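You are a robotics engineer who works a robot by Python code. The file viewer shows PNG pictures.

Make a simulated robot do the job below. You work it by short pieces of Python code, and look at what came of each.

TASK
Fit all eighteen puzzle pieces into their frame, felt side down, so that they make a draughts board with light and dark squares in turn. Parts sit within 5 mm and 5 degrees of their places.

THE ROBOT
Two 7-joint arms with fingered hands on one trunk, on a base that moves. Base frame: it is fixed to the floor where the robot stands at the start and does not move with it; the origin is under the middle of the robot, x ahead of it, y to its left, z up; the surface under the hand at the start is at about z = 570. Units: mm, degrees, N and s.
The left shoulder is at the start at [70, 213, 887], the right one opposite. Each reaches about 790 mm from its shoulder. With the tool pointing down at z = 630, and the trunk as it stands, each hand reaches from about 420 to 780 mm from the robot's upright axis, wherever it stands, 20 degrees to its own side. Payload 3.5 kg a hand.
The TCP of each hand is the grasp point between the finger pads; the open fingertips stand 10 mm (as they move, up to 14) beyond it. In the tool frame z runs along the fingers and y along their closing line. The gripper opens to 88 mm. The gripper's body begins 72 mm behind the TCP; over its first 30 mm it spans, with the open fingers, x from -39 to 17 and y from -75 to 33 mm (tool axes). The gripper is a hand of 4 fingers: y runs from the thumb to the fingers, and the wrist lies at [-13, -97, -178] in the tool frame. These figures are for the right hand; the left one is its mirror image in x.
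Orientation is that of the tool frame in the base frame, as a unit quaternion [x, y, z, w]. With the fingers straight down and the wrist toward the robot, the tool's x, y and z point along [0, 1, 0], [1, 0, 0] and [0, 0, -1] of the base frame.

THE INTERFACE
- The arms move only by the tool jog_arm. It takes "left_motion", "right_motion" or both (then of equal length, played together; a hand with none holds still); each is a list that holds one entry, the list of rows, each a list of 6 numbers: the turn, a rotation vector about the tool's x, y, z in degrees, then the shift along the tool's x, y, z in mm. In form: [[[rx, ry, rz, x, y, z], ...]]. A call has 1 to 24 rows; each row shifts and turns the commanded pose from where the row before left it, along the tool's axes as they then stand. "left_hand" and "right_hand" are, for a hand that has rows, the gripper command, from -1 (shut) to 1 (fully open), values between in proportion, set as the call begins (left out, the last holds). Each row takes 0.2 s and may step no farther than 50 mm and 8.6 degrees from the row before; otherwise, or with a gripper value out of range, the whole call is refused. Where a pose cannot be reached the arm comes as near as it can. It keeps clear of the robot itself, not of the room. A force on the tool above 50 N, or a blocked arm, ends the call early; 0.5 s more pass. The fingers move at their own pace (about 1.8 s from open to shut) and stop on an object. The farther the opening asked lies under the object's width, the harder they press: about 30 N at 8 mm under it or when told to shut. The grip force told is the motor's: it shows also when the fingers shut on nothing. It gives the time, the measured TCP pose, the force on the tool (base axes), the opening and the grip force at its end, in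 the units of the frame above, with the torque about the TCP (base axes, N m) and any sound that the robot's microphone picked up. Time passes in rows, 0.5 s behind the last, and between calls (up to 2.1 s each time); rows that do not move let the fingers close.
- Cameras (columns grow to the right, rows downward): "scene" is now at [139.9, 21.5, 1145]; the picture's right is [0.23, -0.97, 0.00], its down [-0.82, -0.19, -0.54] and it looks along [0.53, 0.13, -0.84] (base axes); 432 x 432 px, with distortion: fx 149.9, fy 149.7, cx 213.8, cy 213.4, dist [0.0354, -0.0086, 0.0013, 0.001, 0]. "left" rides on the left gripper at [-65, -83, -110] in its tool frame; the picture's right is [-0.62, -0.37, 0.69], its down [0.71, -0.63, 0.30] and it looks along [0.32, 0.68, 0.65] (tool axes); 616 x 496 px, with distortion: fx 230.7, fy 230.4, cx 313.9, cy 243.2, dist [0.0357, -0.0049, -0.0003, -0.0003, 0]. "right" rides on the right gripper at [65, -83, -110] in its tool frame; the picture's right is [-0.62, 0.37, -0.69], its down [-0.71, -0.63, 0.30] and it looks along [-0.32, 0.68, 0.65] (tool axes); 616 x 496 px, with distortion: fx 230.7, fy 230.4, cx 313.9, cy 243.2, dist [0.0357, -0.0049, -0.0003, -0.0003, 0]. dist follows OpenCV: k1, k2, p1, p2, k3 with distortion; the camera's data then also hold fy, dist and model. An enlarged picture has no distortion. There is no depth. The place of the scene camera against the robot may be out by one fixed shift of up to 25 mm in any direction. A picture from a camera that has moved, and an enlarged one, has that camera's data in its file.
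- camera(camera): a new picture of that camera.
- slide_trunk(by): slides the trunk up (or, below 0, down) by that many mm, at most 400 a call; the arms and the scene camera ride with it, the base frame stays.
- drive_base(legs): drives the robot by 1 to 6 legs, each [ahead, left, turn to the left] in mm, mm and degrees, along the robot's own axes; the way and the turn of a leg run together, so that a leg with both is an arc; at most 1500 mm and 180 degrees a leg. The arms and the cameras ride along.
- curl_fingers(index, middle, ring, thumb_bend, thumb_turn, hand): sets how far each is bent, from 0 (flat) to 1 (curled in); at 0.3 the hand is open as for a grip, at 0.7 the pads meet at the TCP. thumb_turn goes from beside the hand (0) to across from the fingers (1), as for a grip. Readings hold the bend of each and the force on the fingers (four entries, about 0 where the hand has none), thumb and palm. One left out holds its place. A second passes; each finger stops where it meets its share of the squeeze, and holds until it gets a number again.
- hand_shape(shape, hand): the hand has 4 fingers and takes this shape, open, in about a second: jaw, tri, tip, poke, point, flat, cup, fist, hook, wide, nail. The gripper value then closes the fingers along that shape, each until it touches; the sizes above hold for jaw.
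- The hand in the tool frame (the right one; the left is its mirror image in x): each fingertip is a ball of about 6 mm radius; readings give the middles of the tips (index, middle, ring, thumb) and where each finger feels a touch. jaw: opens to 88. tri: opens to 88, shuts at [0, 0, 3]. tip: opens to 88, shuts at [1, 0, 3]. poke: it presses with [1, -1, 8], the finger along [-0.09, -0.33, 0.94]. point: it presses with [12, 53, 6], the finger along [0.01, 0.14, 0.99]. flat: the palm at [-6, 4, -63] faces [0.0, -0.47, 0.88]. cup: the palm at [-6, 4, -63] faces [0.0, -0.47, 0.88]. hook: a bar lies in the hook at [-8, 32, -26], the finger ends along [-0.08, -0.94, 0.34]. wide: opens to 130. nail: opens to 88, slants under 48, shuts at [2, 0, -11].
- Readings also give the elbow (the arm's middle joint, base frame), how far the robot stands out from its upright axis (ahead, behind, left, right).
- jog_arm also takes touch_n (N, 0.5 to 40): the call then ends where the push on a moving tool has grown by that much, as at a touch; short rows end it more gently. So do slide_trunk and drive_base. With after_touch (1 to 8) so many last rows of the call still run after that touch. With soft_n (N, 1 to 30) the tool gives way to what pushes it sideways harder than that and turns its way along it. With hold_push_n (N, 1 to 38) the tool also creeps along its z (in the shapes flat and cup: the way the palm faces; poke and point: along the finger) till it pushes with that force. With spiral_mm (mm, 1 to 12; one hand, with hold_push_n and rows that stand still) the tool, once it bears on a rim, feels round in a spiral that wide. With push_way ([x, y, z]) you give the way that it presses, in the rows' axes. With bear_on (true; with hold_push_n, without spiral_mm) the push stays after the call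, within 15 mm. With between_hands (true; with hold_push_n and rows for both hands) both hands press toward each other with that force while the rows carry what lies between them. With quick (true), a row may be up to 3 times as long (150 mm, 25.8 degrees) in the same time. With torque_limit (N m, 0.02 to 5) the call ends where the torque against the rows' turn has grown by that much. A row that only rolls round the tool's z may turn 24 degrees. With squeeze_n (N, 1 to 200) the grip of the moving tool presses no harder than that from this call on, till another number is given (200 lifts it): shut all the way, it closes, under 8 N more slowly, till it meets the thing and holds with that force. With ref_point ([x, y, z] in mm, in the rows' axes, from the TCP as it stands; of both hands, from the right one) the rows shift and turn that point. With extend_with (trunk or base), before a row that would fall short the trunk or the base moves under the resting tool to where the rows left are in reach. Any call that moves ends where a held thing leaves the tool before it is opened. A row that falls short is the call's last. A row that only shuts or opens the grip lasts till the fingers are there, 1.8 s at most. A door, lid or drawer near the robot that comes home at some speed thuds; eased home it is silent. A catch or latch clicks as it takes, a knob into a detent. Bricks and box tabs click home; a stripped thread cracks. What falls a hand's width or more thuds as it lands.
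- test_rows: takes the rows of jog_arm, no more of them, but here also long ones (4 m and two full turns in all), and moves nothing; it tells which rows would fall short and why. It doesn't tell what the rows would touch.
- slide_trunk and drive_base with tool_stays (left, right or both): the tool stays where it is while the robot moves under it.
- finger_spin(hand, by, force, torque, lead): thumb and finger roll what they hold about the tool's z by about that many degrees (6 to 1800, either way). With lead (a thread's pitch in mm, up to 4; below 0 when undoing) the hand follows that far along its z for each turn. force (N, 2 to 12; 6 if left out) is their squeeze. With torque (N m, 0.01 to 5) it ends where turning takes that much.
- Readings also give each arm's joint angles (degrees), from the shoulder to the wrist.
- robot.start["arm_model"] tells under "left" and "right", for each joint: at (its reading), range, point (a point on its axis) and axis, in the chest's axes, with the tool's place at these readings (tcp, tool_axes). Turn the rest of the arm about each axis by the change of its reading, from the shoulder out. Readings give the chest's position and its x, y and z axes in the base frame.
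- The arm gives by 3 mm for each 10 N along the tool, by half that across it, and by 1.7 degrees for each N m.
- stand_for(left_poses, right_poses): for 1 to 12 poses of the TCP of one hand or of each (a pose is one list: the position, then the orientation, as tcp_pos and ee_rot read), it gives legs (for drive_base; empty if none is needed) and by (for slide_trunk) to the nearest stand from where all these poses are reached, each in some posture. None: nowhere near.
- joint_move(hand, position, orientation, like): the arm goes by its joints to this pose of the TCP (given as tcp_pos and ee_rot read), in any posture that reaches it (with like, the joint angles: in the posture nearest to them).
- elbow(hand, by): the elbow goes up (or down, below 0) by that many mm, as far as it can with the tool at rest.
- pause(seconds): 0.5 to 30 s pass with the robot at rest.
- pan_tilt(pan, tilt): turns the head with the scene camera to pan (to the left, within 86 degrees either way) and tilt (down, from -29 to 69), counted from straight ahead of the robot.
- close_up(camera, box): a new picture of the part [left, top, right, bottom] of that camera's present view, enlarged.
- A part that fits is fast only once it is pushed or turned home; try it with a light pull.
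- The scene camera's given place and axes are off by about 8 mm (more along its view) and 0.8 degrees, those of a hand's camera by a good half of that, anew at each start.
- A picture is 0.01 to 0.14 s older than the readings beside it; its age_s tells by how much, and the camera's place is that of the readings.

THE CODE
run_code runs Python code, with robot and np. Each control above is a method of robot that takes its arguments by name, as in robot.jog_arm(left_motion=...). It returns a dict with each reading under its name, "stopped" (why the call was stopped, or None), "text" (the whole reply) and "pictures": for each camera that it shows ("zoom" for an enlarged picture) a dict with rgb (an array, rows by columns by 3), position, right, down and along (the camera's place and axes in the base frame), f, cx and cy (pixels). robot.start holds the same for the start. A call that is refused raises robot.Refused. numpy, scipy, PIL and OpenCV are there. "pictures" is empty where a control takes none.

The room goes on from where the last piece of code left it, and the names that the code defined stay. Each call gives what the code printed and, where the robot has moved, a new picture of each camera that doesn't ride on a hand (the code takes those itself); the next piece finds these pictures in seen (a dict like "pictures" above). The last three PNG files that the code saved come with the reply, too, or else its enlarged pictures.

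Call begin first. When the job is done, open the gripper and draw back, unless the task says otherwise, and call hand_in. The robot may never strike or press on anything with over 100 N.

Request:
begin()

```text
The code runs in /workdir/runs/start0.
clock: 0.0
left_tcp_pos: [414.3, 380.3, 873.6]
left_ee_rot: [0.707, 0.707, -0.001, 0.0]
left_ft_force: [0.5, -0.4, 0.5]
left_moment: [-0.02, 0.0, -0.03]
left_finger_gap: 87.9
left_grasp_force: 0.1
left_shape: jaw
left_bend: [0.3, 0.3, 0.3, 0.3, 0.97]
left_finger forces: [0.1, 0.0, 0.1, 0.0, 0.1, 0.0]
left_fingertips: [[-4.6, 48.5, 2.1], [9.2, 50.3, 3.5], [23.6, 49.2, 0.0], [0.5, -49.2, 0.8]]
left_joint angles: [169.8, -5.1, -52.9, 118.2, -42.9, -24.1, -19.0]
left_elbow: [139.7, 211.8, 1176.1]
right_tcp_pos: [558.8, -53.9, 867.4]
right_ee_rot: [0.707, 0.707, -0.001, -0.001]
right_ft_force: [-0.8, -0.3, -0.1]
right_moment: [-0.01, -0.01, 0.03]
right_finger_gap: 87.7
right_grasp_force: 0.0
right_shape: jaw
right_bend: [0.3, 0.3, 0.3, 0.3, 0.97]
right_finger forces: [0.0, 0.1, 0.1, 0.1, 0.0, 0.0]
right_fingertips: [[5.3, 48.9, 2.3], [-8.9, 50.0, 3.1], [-22.6, 49.8, 0.6], [-0.5, -50.3, 1.1]]
right_joint angles: [147.9, 5.6, 46.3, 89.5, 48.6, -21.0, -6.4]
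right_elbow: [243.2, -221.1, 1125.4]
trunk travel left (down, up): [-450.0, 390.0]
robot x, y, heading: [0.4, -0.2, -0.3]
stands out: [623.0, 265.0, 439.0, 288.0]
chest position: [3.0, 0.5, 886.4]
chest axes: [[1.0, 0.0, -0.0026], [0.0, 1.0, -0.0008], [0.0026, 0.0008, 1.0]]
head pan, tilt: [13.4, 57.0]
at 0 s; pictures: scene
```

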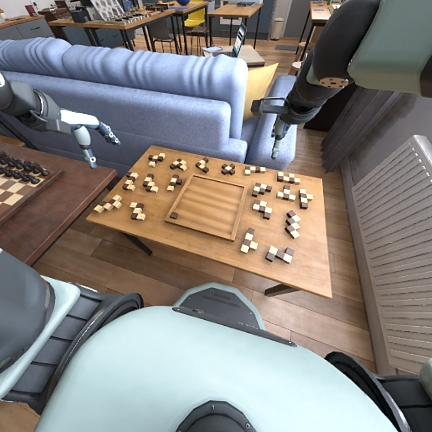

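```python
from PIL import Image
import cv2, json
print(robot.start.keys())
print({k:v for k,v in robot.start['pictures']['scene'].items() if k!='rgb'})
r=robot.close_up(camera='scene',box=[80,120,340,310])
z=r['pictures']['zoom']
print({k:v for k,v in z.items() if k!='rgb'}, z['rgb'].shape)
Image.fromarray(z['rgb']).save('z.png')
for c in ['left','right']:
    r=robot.camera(camera=c)
    p=r['pictures'][c]
    print({k:v for k,v in p.items() if k!='rgb'})
    Image.fromarray(p['rgb']).save(c+'.png')
print(robot.start['arm_model'])
```

```text
dict_keys(['stopped', 'text', 'clock', 'left_tcp_pos', 'left_ee_rot', 'left_ft_force', 'left_moment', 'left_finger_gap', 'left_grasp_force', 'left_shape', 'left_bend', 'left_finger forces', 'left_fingertips', 'left_joint angles', 'left_elbow', 'right_tcp_pos', 'right_ee_rot', 'right_ft_force', 'right_moment', 'right_finger_gap', 'right_grasp_force', 'right_shape', 'right_bend', 'right_finger forces', 'right_fingertips', 'right_joint angles', 'right_elbow', 'trunk travel left (down, up)', 'robot x, y, heading', 'stands out', 'chest position', 'chest axes', 'head pan, tilt', 'pictures', 'arm_model'])
{'position': array([ 139.9,   21.5, 1145. ]), 'right': array([ 2.312e-01, -9.729e-01,  1.000e-04]), 'down': array([-0.8173, -0.1943, -0.5424]), 'along': array([ 0.5278,  0.1253, -0.8401]), 'f': 149.9, 'cx': 213.8, 'cy': 213.4, 'fy': 149.7, 'dist': array([ 0.0354, -0.0086,  0.0013,  0.001 ,  0.    ]), 'model': 'radial', 'age_s': 0.024}
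{'position': array([ 139.9,   21.5, 1145. ]), 'right': array([ 2.312e-01, -9.729e-01,  1.000e-04]), 'down': array([-0.8173, -0.1943, -0.5424]), 'along': array([ 0.5278,  0.1253, -0.8401]), 'f': 254.3, 'cx': 222.5, 'cy': 213.6, 'age_s': 0.024} (432, 432, 3)
{'position': array([331.1, 316.6, 985. ]), 'right': array([-0.3691, -0.6211, -0.6914]), 'down': array([-0.6302,  0.714 , -0.3051]), 'along': array([ 0.6831,  0.3231, -0.6549]), 'f': 230.7, 'cx': 313.9, 'cy': 243.2, 'fy': 230.4, 'dist': array([ 0.0357, -0.0049, -0.0003, -0.0003,  0.    ]), 'model': 'radial', 'age_s': 0.036}
{'position': array([476.5,  11.2, 977.5]), 'right': array([ 0.3685, -0.6199,  0.6928]), 'down': array([-0.6309, -0.7142, -0.3033]), 'along': array([ 0.6828, -0.3254, -0.6542]), 'f': 230.7, 'cx': 313.9, 'cy': 243.2, 'fy': 230.4, 'dist': array([ 0.0357, -0.0049, -0.0003, -0.0003,  0.    ]), 'model': 'radial', 'age_s': 0.033}
{'left': {'at': [169.83, -5.06, -52.86, 118.23, -42.94, -24.11, -19.03], 'range': [[-66.0, 170.0], [-23.0, 147.0], [-147.0, 147.0], [2.0, 144.0], [-84.0, 84.0], [-115.0, 115.0], [-172.0, 172.0]], 'point': [[67.7, 144.7, 0.4], [67.7, 212.2, 0.5], [83.1, 204.3, 87.3], [136.4, 208.9, 288.9], [249.5, 381.9, 203.8], [311.6, 391.5, 168.1], [344.9, 391.5, 124.3]], 'axis': [[0.0, -1.0, -0.0008], [-0.9847, -0.0001, 0.174], [-0.1733, 0.089, -0.9808], [-0.7757, 0.6013, 0.1916], [0.4397, 0.2971, 0.8476], [0.2594, -0.9455, 0.1969], [-0.6053, -0.0003, 0.796]], 'slides': [False, False, False, False, False, False, False], 'tcp': [409.3, 379.0, -9.3], 'tool_axes': [[0.0001, 1.0, 0.0005], [1.0, -0.0001, 0.0043], [0.0043, 0.0005, -1.0]]}, 'right': {'at': [147.89, 5.61, 46.29, 89.47, 48.57, -21.05, -6.43], 'range': [[-66.0, 170.0], [-23.0, 147.0], [-147.0, 147.0], [2.0, 144.0], [-84.0, 84.0], [-115.0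, 115.0], [-172.0, 172.0]], 'point': [[67.7, -146.1, 0.2], [67.7, -213.6, 0.2], [114.4, -222.3, 74.9], [241.2, -221.8, 240.5], [395.6, -65.6, 199.1], [456.9, -68.4, 161.0], [490.2, -68.4, 117.2]], 'axis': [[0.0, -1.0, -0.0008], [0.8484, 0.0004, -0.5294], [0.5268, -0.0984, 0.8443], [-0.5775, 0.6873, 0.4405], [-0.521, 0.1051, -0.847], [-0.089, -0.9937, -0.0685], [0.6052, 0.0007, -0.7961]], 'slides': [False, False, False, False, False, False, False], 'tcp': [554.6, -55.7, -16.5], 'tool_axes': [[-0.0001, 1.0, 0.0008], [1.0, 0.0001, 0.0042], [0.0042, 0.0008, -1.0]]}}
at 0 s; pictures: z.png, left.png, right.png
```

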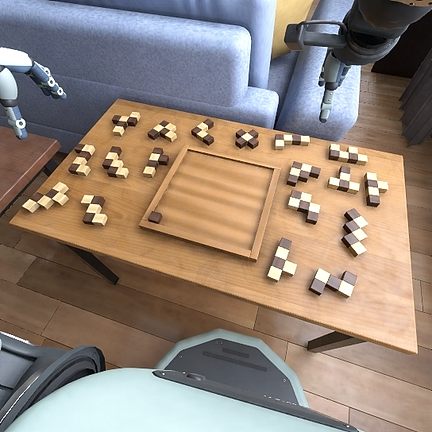

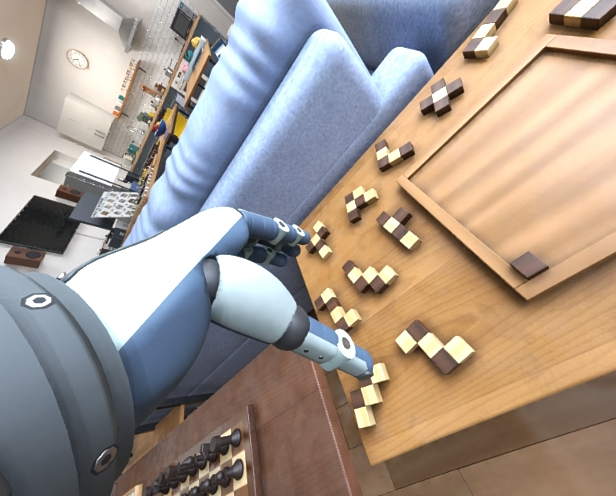

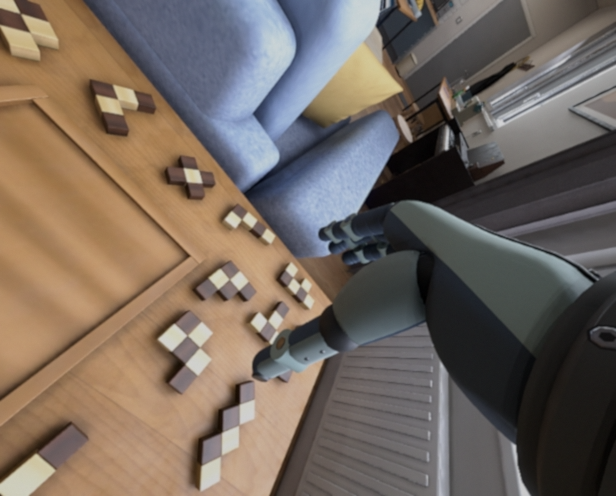

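```python
import time
from scipy.spatial.transform import Rotation as Rot
def project(p,P):
    P=np.asarray(P,float)
    d=P-p['position']
    x=d@p['right'];y=d@p['down'];z=d@p['along']
    z=np.where(z>1e-3,z,1e-3)
    x=x/z;y=y/z
    if 'dist' in p and p['dist'] is not None:
        k1,k2,p1,p2,k3=p['dist']
        r2=x*x+y*y
        r2c=np.minimum(r2,4.0)
        rad=1+k1*r2c+k2*r2c**2+k3*r2c**3
        x,y=x*rad+2*p1*x*y+p2*(r2+2*x*x), y*rad+p1*(r2+2*y*y)+2*p2*x*y
    return np.stack([p['f']*x+p['cx'],p.get('fy',p['f'])*y+p['cy']],-1)
def ray(p,uv):
    uv=np.asarray(uv,float)
    x=(uv[...,0]-p['cx'])/p['f'];y=(uv[...,1]-p['cy'])/p.get('fy',p['f'])
    if 'dist' in p and p['dist'] is not None:
        k1,k2,p1,p2,k3=p['dist'];x0,y0=x.copy(),y.copy()
        for i in range(20):
            r2=x*x+y*y;rad=1+k1*r2+k2*r2**2+k3*r2**3
            x=(x0-(2*p1*x*y+p2*(r2+2*x*x)))/rad;y=(y0-(p1*(r2+2*y*y)+2*p2*x*y))/rad
    return x[...,None]*p['right']+y[...,None]*p['down']+p['along']
def backproj(p,uv,z):
    d=ray(p,uv);t=(z-p['position'][2])/d[...,2]
    return p['position']+t[...,None]*d
def ortho(p,z,x0,x1,y0,y1,s,mask=False):
    # image: up = +x, left = +y ; s px per mm
    xs=x1-(np.arange(int((x1-x0)*s))+.5)/s; ys=y1-(np.arange(int((y1-y0)*s))+.5)/s
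    X,Y=np.meshgrid(xs,ys,indexing='ij')
    uv=project(p,np.stack([X,Y,np.full_like(X,z)],-1)).astype(np.float32)
    im=cv2.remap(p['rgb'],uv[...,0],uv[...,1],cv2.INTER_CUBIC)
    if mask:
        h,w=p['rgb'].shape[:2]
        m=np.minimum(np.minimum(uv[...,0],w-1-uv[...,0]),np.minimum(uv[...,1],h-1-uv[...,1]))
        return im,m
    return im
def zoom(cam,box):
    return robot.close_up(camera=cam,box=[int(b) for b in box])['pictures']['zoom']
tiles=[]
for y in [135,185,235]:
    for x in range(80,300,55):
        tiles.append(zoom('scene',[x,y,x+72,y+72]))
print([ (t['rgb'].shape,t['f']) for t in tiles])
def mosaic(tiles,z,x0,x1,y0,y1,s):
    best=None
    for t in tiles:
        im,m=ortho(t,z,x0,x1,y0,y1,s,True)
        if best is None: best=m;out=im
        else:
            k=m>best;out[k]=im[k];best=np.maximum(best,m)
    return out
im=mosaic(tiles,585,300,900,-450,600,1.5)
Image.fromarray(im).save('m.png')
```

```text
[((432, 432, 3), 908.7), ((432, 432, 3), 904.6), ((432, 432, 3), 902.5), ((432, 432, 3), 906.6), ((432, 432, 3), 904.6), ((432, 432, 3), 900.5), ((432, 432, 3), 900.5), ((432, 432, 3), 901.6), ((432, 432, 3), 911.8), ((432, 432, 3), 906.6), ((432, 432, 3), 902.5), ((432, 432, 3), 911.8)]
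at 0 s; pictures: m.png
```

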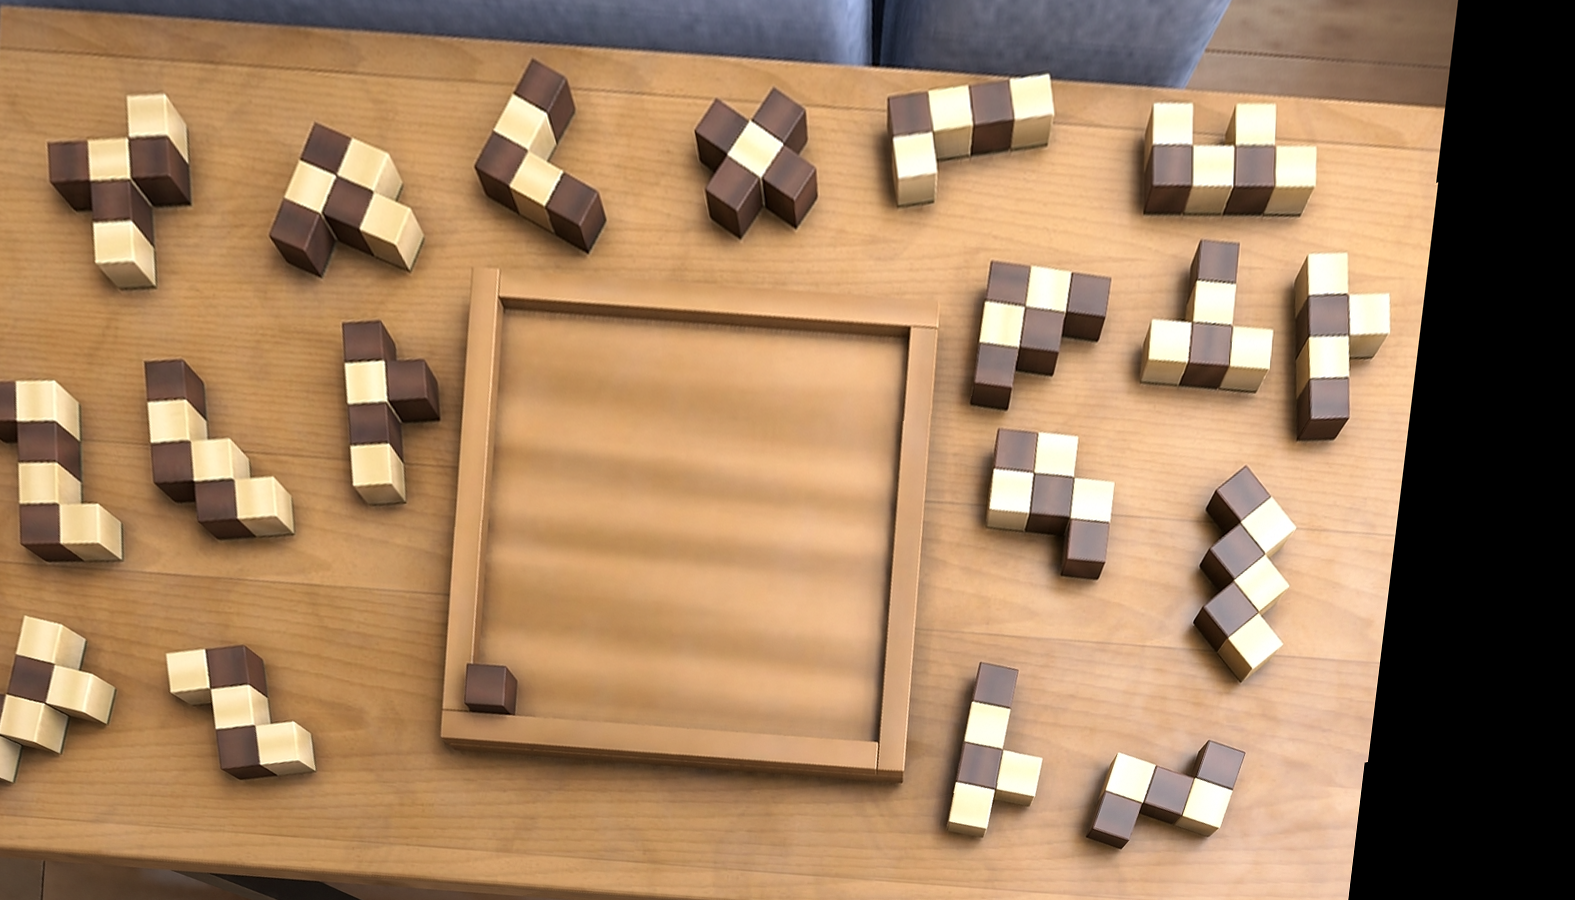

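```python
tiles=[]
for y in [135,185,235]:
    for x in range(80,300,55):
        tiles.append(zoom('scene',[x,y,x+72,y+72]))
im=mosaic(tiles,590,300,900,130,700,2)
Image.fromarray(im).save('m1.png')
im=mosaic(tiles,590,300,900,-400,170,2)
Image.fromarray(im).save('m2.png')
tiles0=tiles
Image.fromarray(np.concatenate([zoom('scene',[160,190,200,230])['rgb'],zoom('scene',[230,220,300,290])['rgb'],zoom('scene',[90,180,150,240])['rgb']],1)).save('m3.png')
```

```text
at 0 s; pictures: m1.png, m2.png, m3.png
```

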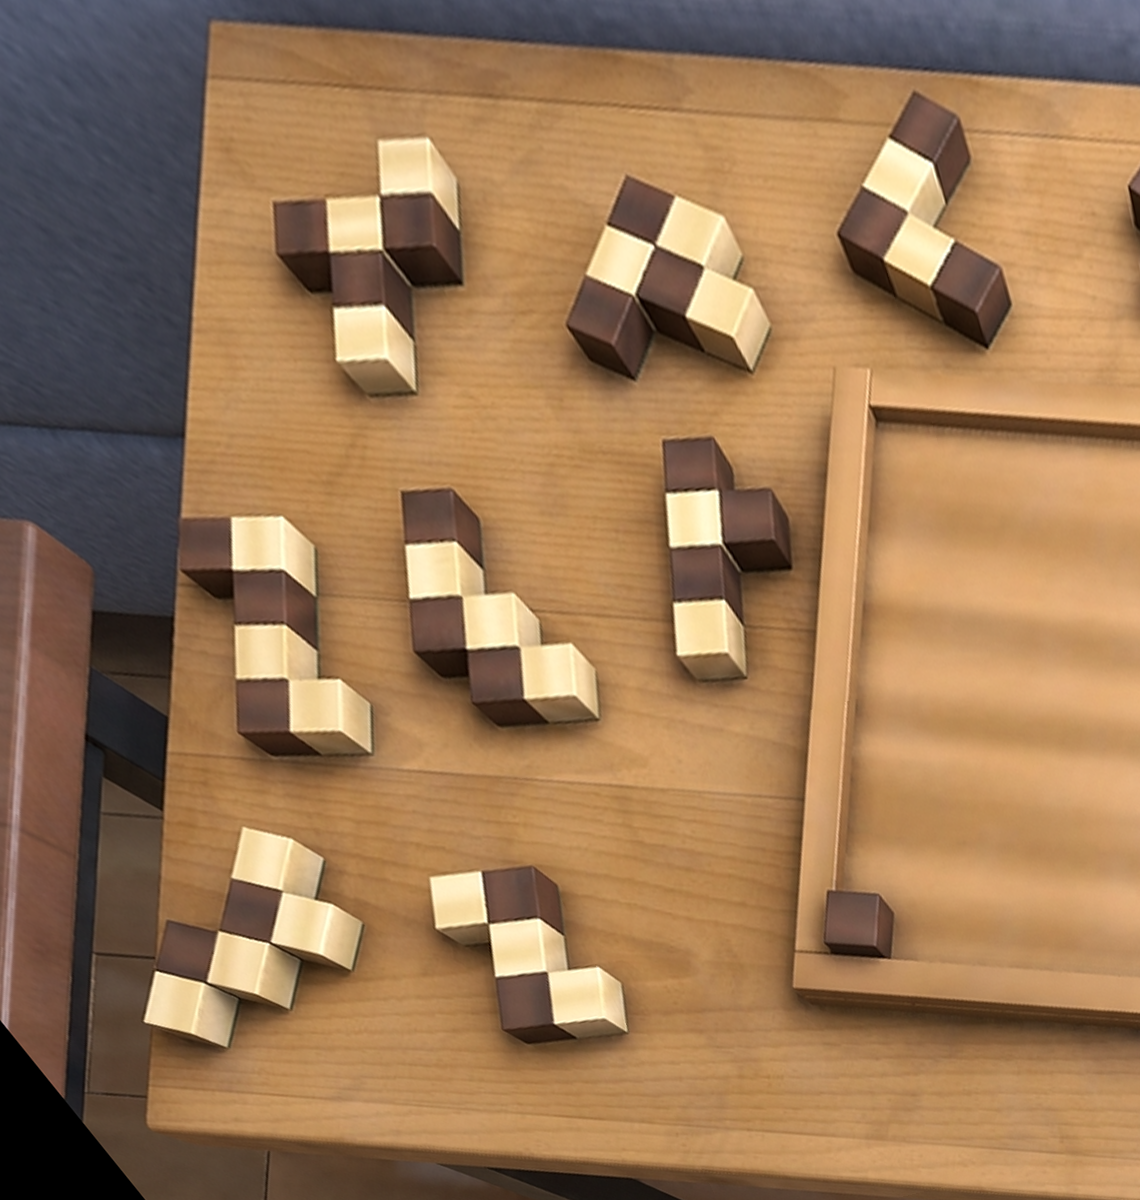

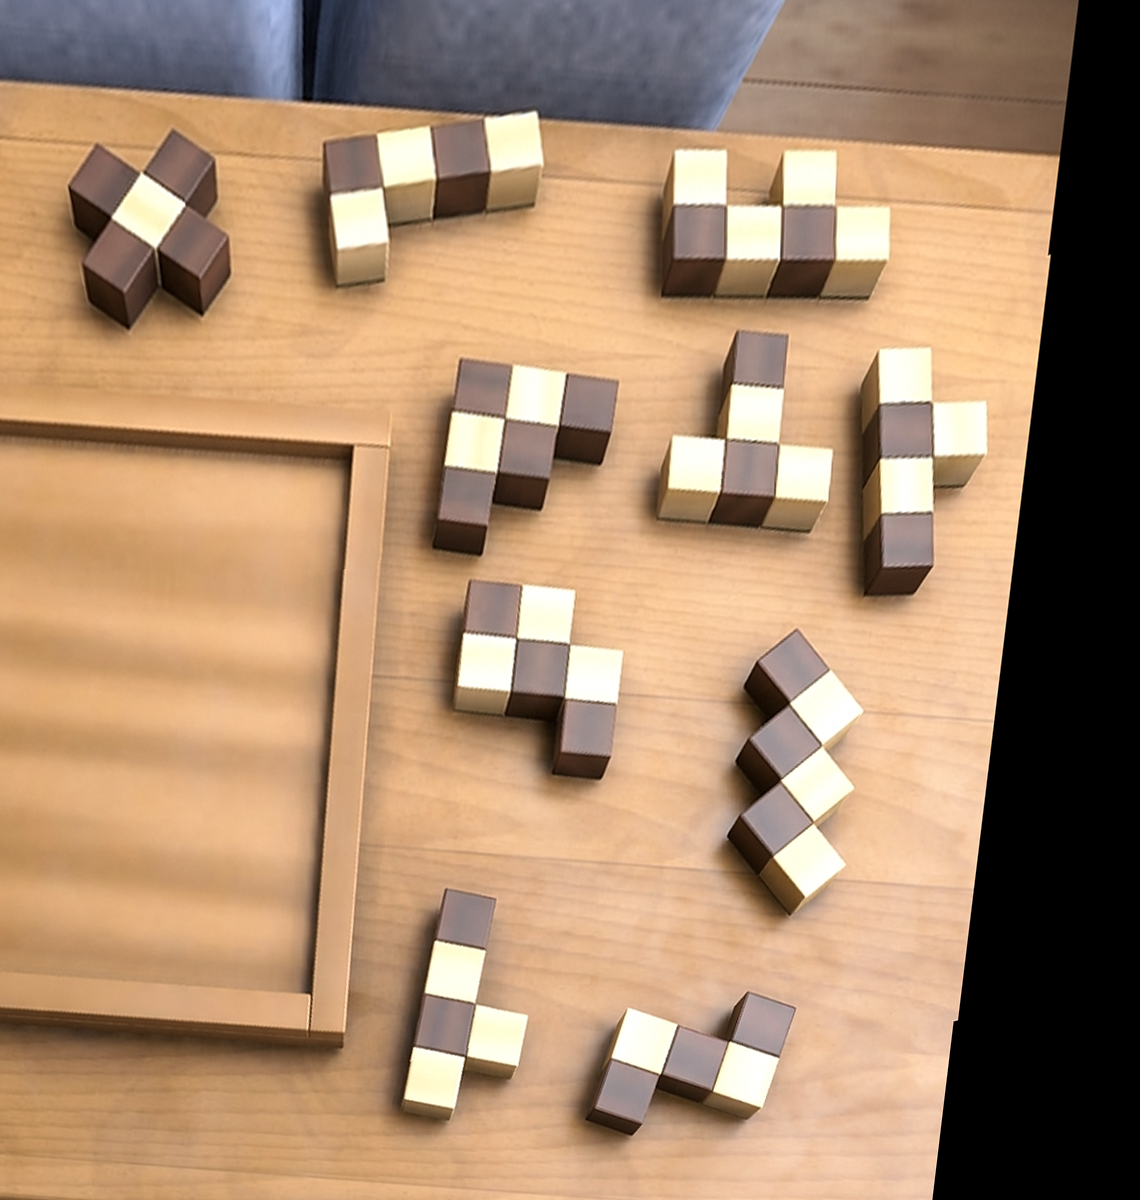

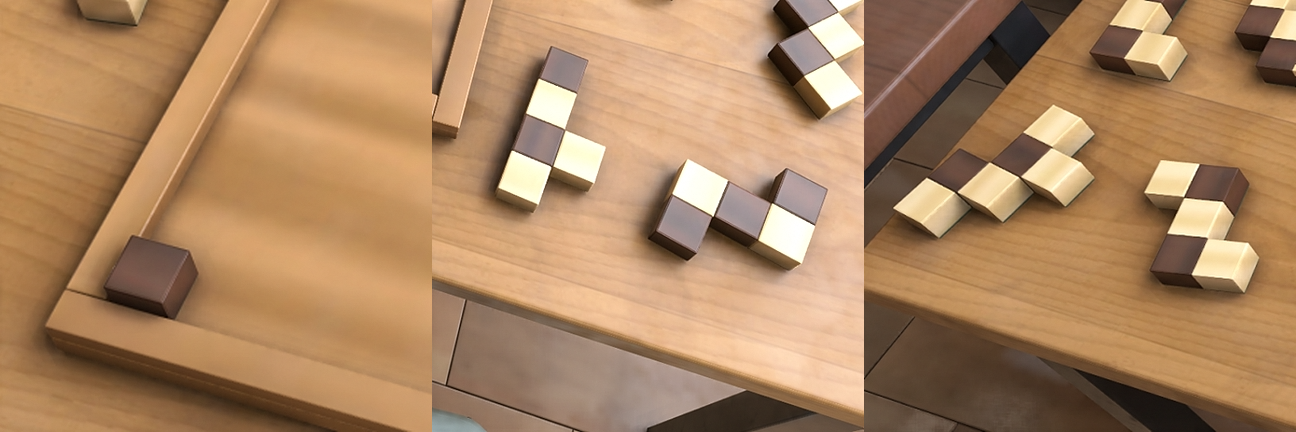

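```python
SH={0:"..L/DLD/.D./.L.",1:"DL./LDL/D..",2:"D../L../DLD",3:".D./DLD/.D.",4:"DLDL/L...",5:"L.L./DLDL",
6:"DL./.D./.L./.DL",7:"D../L../DL./.DL",8:"D./LD/D./L.",9:".L./.DL/DL./L..",10:"LD./.L./.DL",11:"DLD/LD./D..",
12:".D./.L./LDL",13:"L./DL/L./D.",14:"DL./LDL/..D",15:"DL../.DL./..DL",16:"D./L./DL/L.",17:"..D/LDL/D.."}
CELLS={k:[(r,c,ch=='D') for r,row in enumerate(s.split('/')) for c,ch in enumerate(row) if ch!='.'] for k,s in SH.items()}
print(sum(len(v) for v in CELLS.values()), sum(d for v in CELLS.values() for _,_,d in v))
def rotc(r,c,k):
    for _ in range(k%4): r,c=-c,r   # CCW seen from above (image up=+x,left=+y)
    return r,c
PL=[]
for k,v in CELLS.items():
    seen_=set()
    for q in range(4):
        cs=[(*rotc(r,c,q),d) for r,c,d in v]
        for dr in range(-5,15):
            for dc in range(-5,15):
                cc=[(r+dr,c+dc,d) for r,c,d in cs]
                if all(0<=r<10 and 0<=c<10 and (r,c)!=(9,0) and ((r+c)%2==1)==d for r,c,d in cc):
                    fs=frozenset(cc)
                    if fs in seen_: continue
                    seen_.add(fs);PL.append((k,q,dr,dc,[(r,c) for r,c,d in cc]))
print(len(PL))
import subprocess,os
print(subprocess.run('which gcc g++ cc clang; nproc; python -c "import numba"; pip list 2>/dev/null | head -60',shell=True,capture_output=True,text=True))
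```

```text
99 49
1971
CompletedProcess(args='which gcc g++ cc clang; nproc; python -c "import numba"; pip list 2>/dev/null | head -60', returncode=0, stdout='1\n', stderr='which: no gcc in (/usr/local/sbin:/usr/local/bin:/usr/sbin:/usr/bin:/sbin:/bin)\nwhich: no g++ in (/usr/local/sbin:/usr/local/bin:/usr/sbin:/usr/bin:/sbin:/bin)\nwhich: no cc in (/usr/local/sbin:/usr/local/bin:/usr/sbin:/usr/bin:/sbin:/bin)\nwhich: no clang in (/usr/local/sbin:/usr/local/bin:/usr/sbin:/usr/bin:/sbin:/bin)\nTraceback (most recent call last):\n  File "<string>", line 1, in <module>\n    import numba\nModuleNotFoundError: No module named \'numba\'\n')
at 0 s; pictures: none, as the robot has not moved
```

```python
import sys, pickle
print(sys.version)
src='''
import pickle,time,sys
PL=pickle.load(open('PL.pkl','rb'))
N=len(PL)
items=[(r,c) for r in range(10) for c in range(10) if (r,c)!=(9,0)]+list(range(18))
idx={it:i for i,it in enumerate(items)}
cover=[0]*len(items); pit=[]
for j,(k,q,dr,dc,cs) in enumerate(PL):
    its=[idx[c] for c in cs]+[idx[k]]
    pit.append(frozenset(its))
    for i in its: cover[i]|=1<<j
full=(1<<N)-1
ok=[]
for j in range(N):
    m=0
    for i in pit[j]: m|=cover[i]
    ok.append(full&~m)
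nodes=0;sols=[];t0=time.time()
def rec(alive,rem,sol,frac,w):
    global nodes
    nodes+=1
    if nodes%200000==0:
        open('prog.txt','w').write(str((nodes,len(sols),frac,time.time()-t0)))
    if not rem:
        sols.append(list(sol));pickle.dump(sols,open('sols.pkl','wb'));return
    best=9999
    for i in rem:
        n=(alive&cover[i]).bit_count()
        if n<best:
            if n==0: return
            best=n;bi=i
            if n==1: break
    m=alive&cover[bi];w/=best
    while m:
        l=m&-m;j=l.bit_length()-1;m^=l
        pj=pit[j]
        sol.append(j)
        rec(alive&ok[j],[i for i in rem if i not in pj],sol,frac,w)
        sol.pop();frac+=w
rec(full,list(range(len(items))),[],0.,1.)
open('prog.txt','w').write(str(('done',nodes,len(sols),time.time()-t0)))
'''
pickle.dump(PL,open('PL.pkl','wb'));open('solve.py','w').write(src)
proc=subprocess.Popen([sys.executable,'solve.py'])
time.sleep(30);print(open('prog.txt').read())
```

```text
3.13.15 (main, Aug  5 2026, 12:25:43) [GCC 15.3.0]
('done', 320612, 1, 2.905574083328247)
at 0 s; pictures: none, as the robot has not moved
```

```python
from PIL import ImageDraw
sols=pickle.load(open('sols.pkl','rb'))
SOL={PL[j][0]:PL[j] for j in sols[0]}
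G=-np.ones((10,10),int)
for k,(k_,q,dr,dc,cs) in SOL.items():
    for r,c in cs: G[r,c]=k
print(G)
for k in sorted(SOL): print(SOL[k])
import colorsys
im=Image.new('RGB',(700,700),'white');d=ImageDraw.Draw(im)
for r in range(10):
    for c in range(10):
        k=G[r,c]
        col=(60,60,60) if k<0 else tuple(int(255*v) for v in colorsys.hsv_to_rgb((k*7%18)/18,0.55,0.95))
        d.rectangle([50+c*60,50+r*60,110+c*60,110+r*60],fill=col)
        d.text((70+c*60,70+r*60),str(k),fill='black',font_size=20)
for r in range(10):
    d.text((20,70+r*60),str(r),fill='black',font_size=20);d.text((70+r*60,20),str(r),fill='black',font_size=20)
    for c in range(10):
        if c<9 and G[r,c]!=G[r,c+1]: d.line([110+c*60,50+r*60,110+c*60,110+r*60],fill='black',width=3)
        if r<9 and G[r,c]!=G[r+1,c]: d.line([50+c*60,110+r*60,110+c*60,110+r*60],fill='black',width=3)
im.save('sol.png')
```

```text
[[ 4  2  2  2 10 11 11 11  9 13]
 [ 4  2 10 10 10 11 11  9  9 13]
 [ 4  2 10  5  5 11  9  9 13 13]
 [ 4  4 17  5  6  6  7  9  3 13]
 [17 17 17  5  5  6  7  3  3  3]
 [17 14 14  5  0  6  7  7  3  8]
 [14 14  0  0  0  6  6  7  7  8]
 [14 14  1 12  0  0 15 15  8  8]
 [ 1  1  1 12 12 12 16 15 15  8]
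 [-1  1  1 12 16 16 16 16 15 15]]
(0, 3, 5, 5, [(7, 5), (5, 4), (6, 4), (7, 4), (6, 3), (6, 2)])
(1, 2, 9, 2, [(9, 2), (9, 1), (8, 2), (8, 1), (8, 0), (7, 2)])
(2, 3, 0, 3, [(0, 3), (0, 2), (0, 1), (1, 1), (2, 1)])
(3, 0, 3, 7, [(3, 8), (4, 7), (4, 8), (4, 9), (5, 8)])
(4, 1, 3, 0, [(3, 0), (2, 0), (1, 0), (0, 0), (3, 1)])
(5, 3, 2, 4, [(2, 4), (4, 4), (2, 3), (3, 3), (4, 3), (5, 3)])
(6, 0, 3, 4, [(3, 4), (3, 5), (4, 5), (5, 5), (6, 5), (6, 6)])
(7, 0, 3, 6, [(3, 6), (4, 6), (5, 6), (5, 7), (6, 7), (6, 8)])
(8, 2, 8, 9, [(8, 9), (7, 9), (7, 8), (6, 9), (5, 9)])
(9, 2, 3, 8, [(3, 7), (2, 7), (2, 6), (1, 8), (1, 7), (0, 8)])
(10, 1, 2, 2, [(2, 2), (1, 2), (1, 3), (1, 4), (0, 4)])
(11, 0, 0, 5, [(0, 5), (0, 6), (0, 7), (1, 5), (1, 6), (2, 5)])
(12, 3, 7, 5, [(8, 5), (8, 4), (7, 3), (8, 3), (9, 3)])
(13, 2, 3, 9, [(3, 9), (2, 9), (2, 8), (1, 9), (0, 9)])
(14, 1, 7, 0, [(7, 0), (6, 0), (7, 1), (6, 1), (5, 1), (5, 2)])
(15, 0, 7, 6, [(7, 6), (7, 7), (8, 7), (8, 8), (9, 8), (9, 9)])
(16, 1, 9, 4, [(9, 4), (9, 5), (9, 6), (8, 6), (9, 7)])
(17, 0, 3, 0, [(3, 2), (4, 0), (4, 1), (4, 2), (5, 0)])
at 0 s; pictures: sol.png
```

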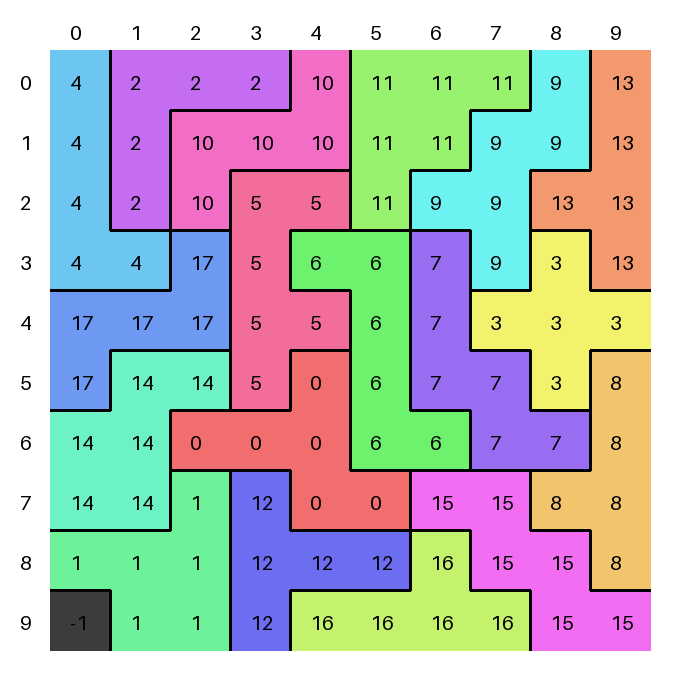

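```python
ST=dict(robot.start)
def upd(r):
    for k,v in r.items():
        if k not in('pictures',): ST[k]=v
    return r
def pose(h,S=None):
    S=S or ST
    return np.array(S[h+'_tcp_pos'],float),Rot.from_quat(S[h+'_ee_rot'])
R0=Rot.from_matrix(np.array([[0,1,0],[1,0,0],[0,0,-1]]).T)
def Ryaw(a): return Rot.from_euler('z',a,degrees=True)*R0
def yaw_of(R):
    m=R.as_matrix();return np.degrees(np.arctan2(m[1,1],m[0,1]))
def mkrows(p0,Ra,p1,Rb,step=30,astep=6,n=None):
    dv=(Ra.inv()*Rb).as_rotvec()
    if n is None: n=int(max(1,np.ceil(np.linalg.norm(p1-p0)/step),np.ceil(np.degrees(np.linalg.norm(dv))/astep)))
    rows=[];Rc=Ra
    for i in range(n):
        rows.append([*np.degrees(dv/n),*Rc.inv().apply((p1-p0)/n)])
        Rc=Rc*Rot.from_rotvec(dv/n)
    return [[float(x) for x in r] for r in rows]
def show(h):
    p,R=pose(h);m=R.as_matrix()
    print(h,p,'yaw %.2f'%yaw_of(R),'z-axis',m[:,2].round(4),'F',ST[h+'_ft_force'],'gap',ST[h+'_finger_gap'],'q',ST[h+'_joint angles'])
def go(h,p1,R1=None,step=30,astep=6,**kw):
    p0,Ra=pose(h)
    if R1 is None:R1=Ra
    rows=mkrows(p0,Ra,np.array(p1,float),R1,step,astep)
    for i in range(0,len(rows),24):
        r=upd(robot.jog_arm(**{h+'_motion':[rows[i:i+24]]},**kw))
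        if r['stopped']: print('STOPPED',r['stopped']);break
    return r
r=go('left',[480,330,720],Ryaw(0))
print(r['text']);print(r.keys(), r['pictures'].keys());print(repr(r['left_tcp_pos']),repr(r['left_ee_rot']))
p=robot.camera(camera='left')['pictures']['left']
Image.fromarray(p['rgb']).save('a.png')
uv=project(p,np.array([441,272,590.]));print(uv)
z=zoom('left',[uv[0]-52,uv[1]-42,uv[0]+52,uv[1]+42]);print(z['rgb'].shape,z['f'])
Image.fromarray(z['rgb']).save('b.png')
uv=project(p,np.array([425,440,590.]));print(uv)
uv=project(p,np.array([630,350,590.]));print(uv)
z=zoom('left',[uv[0]-52,uv[1]-42,uv[0]+52,uv[1]+42]);print(z['rgb'].shape,z['f'])
Image.fromarray(z['rgb']).save('c.png')
```

```text
clock: 2.3
left_tcp_pos: [480.4, 329.8, 721.6]
left_ee_rot: [0.707, 0.707, -0.001, 0.0]
left_ft_force: [1.3, 0.0, 0.7]
left_moment: [0.0, 0.01, -0.03]
left_finger_gap: 87.9
left_grasp_force: 0.1
left_shape: jaw
left_bend: [0.3, 0.3, 0.3, 0.3, 0.97]
left_finger forces: [0.1, 0.0, 0.1, 0.1, 0.1, 0.0]
left_fingertips: [[-4.6, 48.5, 2.1], [9.2, 50.3, 3.5], [23.6, 49.2, 0.0], [0.5, -49.2, 0.8]]
left_joint angles: [143.6, -6.4, -41.5, 120.6, -41.6, 6.4, -13.9]
left_elbow: [261.7, 197.0, 1113.6]
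right_tcp_pos: [559.1, -54.0, 867.4]
right_ee_rot: [0.707, 0.707, -0.002, 0.0]
right_ft_force: [0.1, 0.2, 0.1]
right_moment: [0.0, -0.03, 0.01]
right_finger_gap: 87.7
right_grasp_force: 0.0
right_shape: jaw
right_bend: [0.3, 0.3, 0.3, 0.3, 0.97]
right_finger forces: [0.1, 0.0, 0.0, 0.0, 0.0, 0.1]
right_fingertips: [[5.3, 48.9, 2.3], [-8.9, 50.0, 3.1], [-22.6, 49.8, 0.6], [-0.5, -50.3, 1.1]]
right_joint angles: [147.9, 5.6, 46.3, 89.5, 48.6, -21.1, -6.4]
right_elbow: [243.2, -221.1, 1125.4]
left joints allow a turn about the tool's z of: [110.0, -20.0]
trunk travel left (down, up): [-450.0, 390.0]
robot x, y, heading: [0.4, -0.2, -0.3]
stands out: [623.0, 265.0, 389.0, 288.0]
chest position: [3.4, 0.3, 886.6]
chest axes: [[1.0, 0.0, -0.0031], [0.0, 1.0, -0.0006], [0.0031, 0.0006, 1.0]]
head pan, tilt: [13.4, 57.0]
dict_keys(['stopped', 'text', 'clock', 'left_tcp_pos', 'left_ee_rot', 'left_ft_force', 'left_moment', 'left_finger_gap', 'left_grasp_force', 'left_shape', 'left_bend', 'left_finger forces', 'left_fingertips', 'left_joint angles', 'left_elbow', 'right_tcp_pos', 'right_ee_rot', 'right_ft_force', 'right_moment', 'right_finger_gap', 'right_grasp_force', 'right_shape', 'right_bend', 'right_finger forces', 'right_fingertips', 'right_joint angles', 'right_elbow', "left joints allow a turn about the tool's z of", 'trunk travel left (down, up)', 'robot x, y, heading', 'stands out', 'chest position', 'chest axes', 'head pan, tilt', 'pictures']) dict_keys([])
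[480.4, 329.8, 721.6] [0.707, 0.707, -0.001, 0.0]
[496.13873783 304.23554638]
(500, 616, 3) 1391.5
[362.50240249 424.19932456]
[332.89535647 233.64216843]
(500, 616, 3) 1369.6
at 2 s; pictures: scene, a.png, b.png, c.png
```

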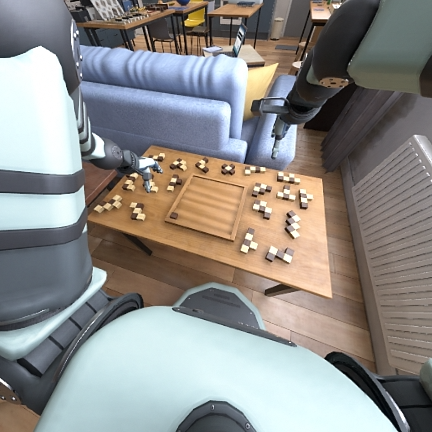

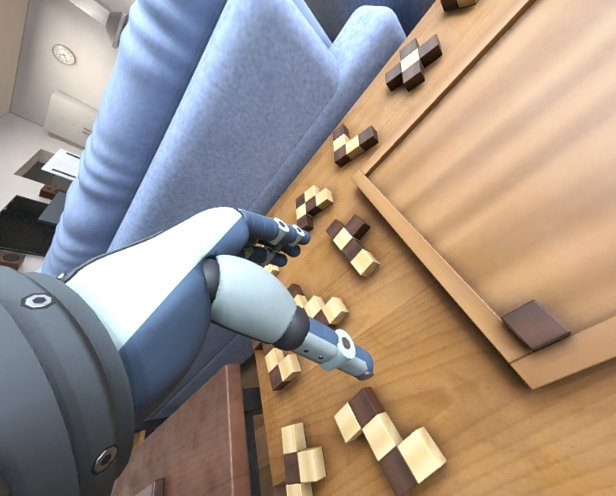

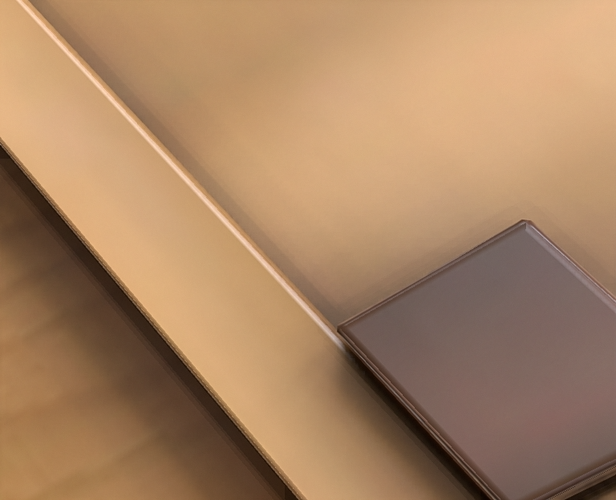

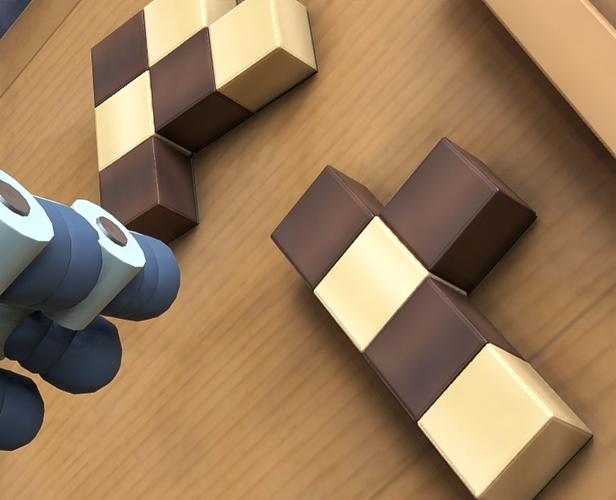

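```python
def zoomat(cam,p,P,k=6):
    uv=project(p,np.array(P,float));h,w=p['rgb'].shape[:2]
    bw,bh=w/k,h/k
    x0=np.clip(uv[0]-bw/2,0,w-bw);y0=np.clip(uv[1]-bh/2,0,h-bh)
    return zoom(cam,[x0,y0,min(w,x0+bw+1),min(h,y0+bh+1)])
z=zoom('left',[325,380,429,464]);Image.fromarray(z['rgb']).resize((1232,1000),Image.BICUBIC).save('a.png')
z=zoom('left',[490,290,594,374]);Image.fromarray(z['rgb']).resize((1232,1000),Image.BICUBIC).save('b.png')
```

```text
at 2 s; pictures: a.png, b.png
```

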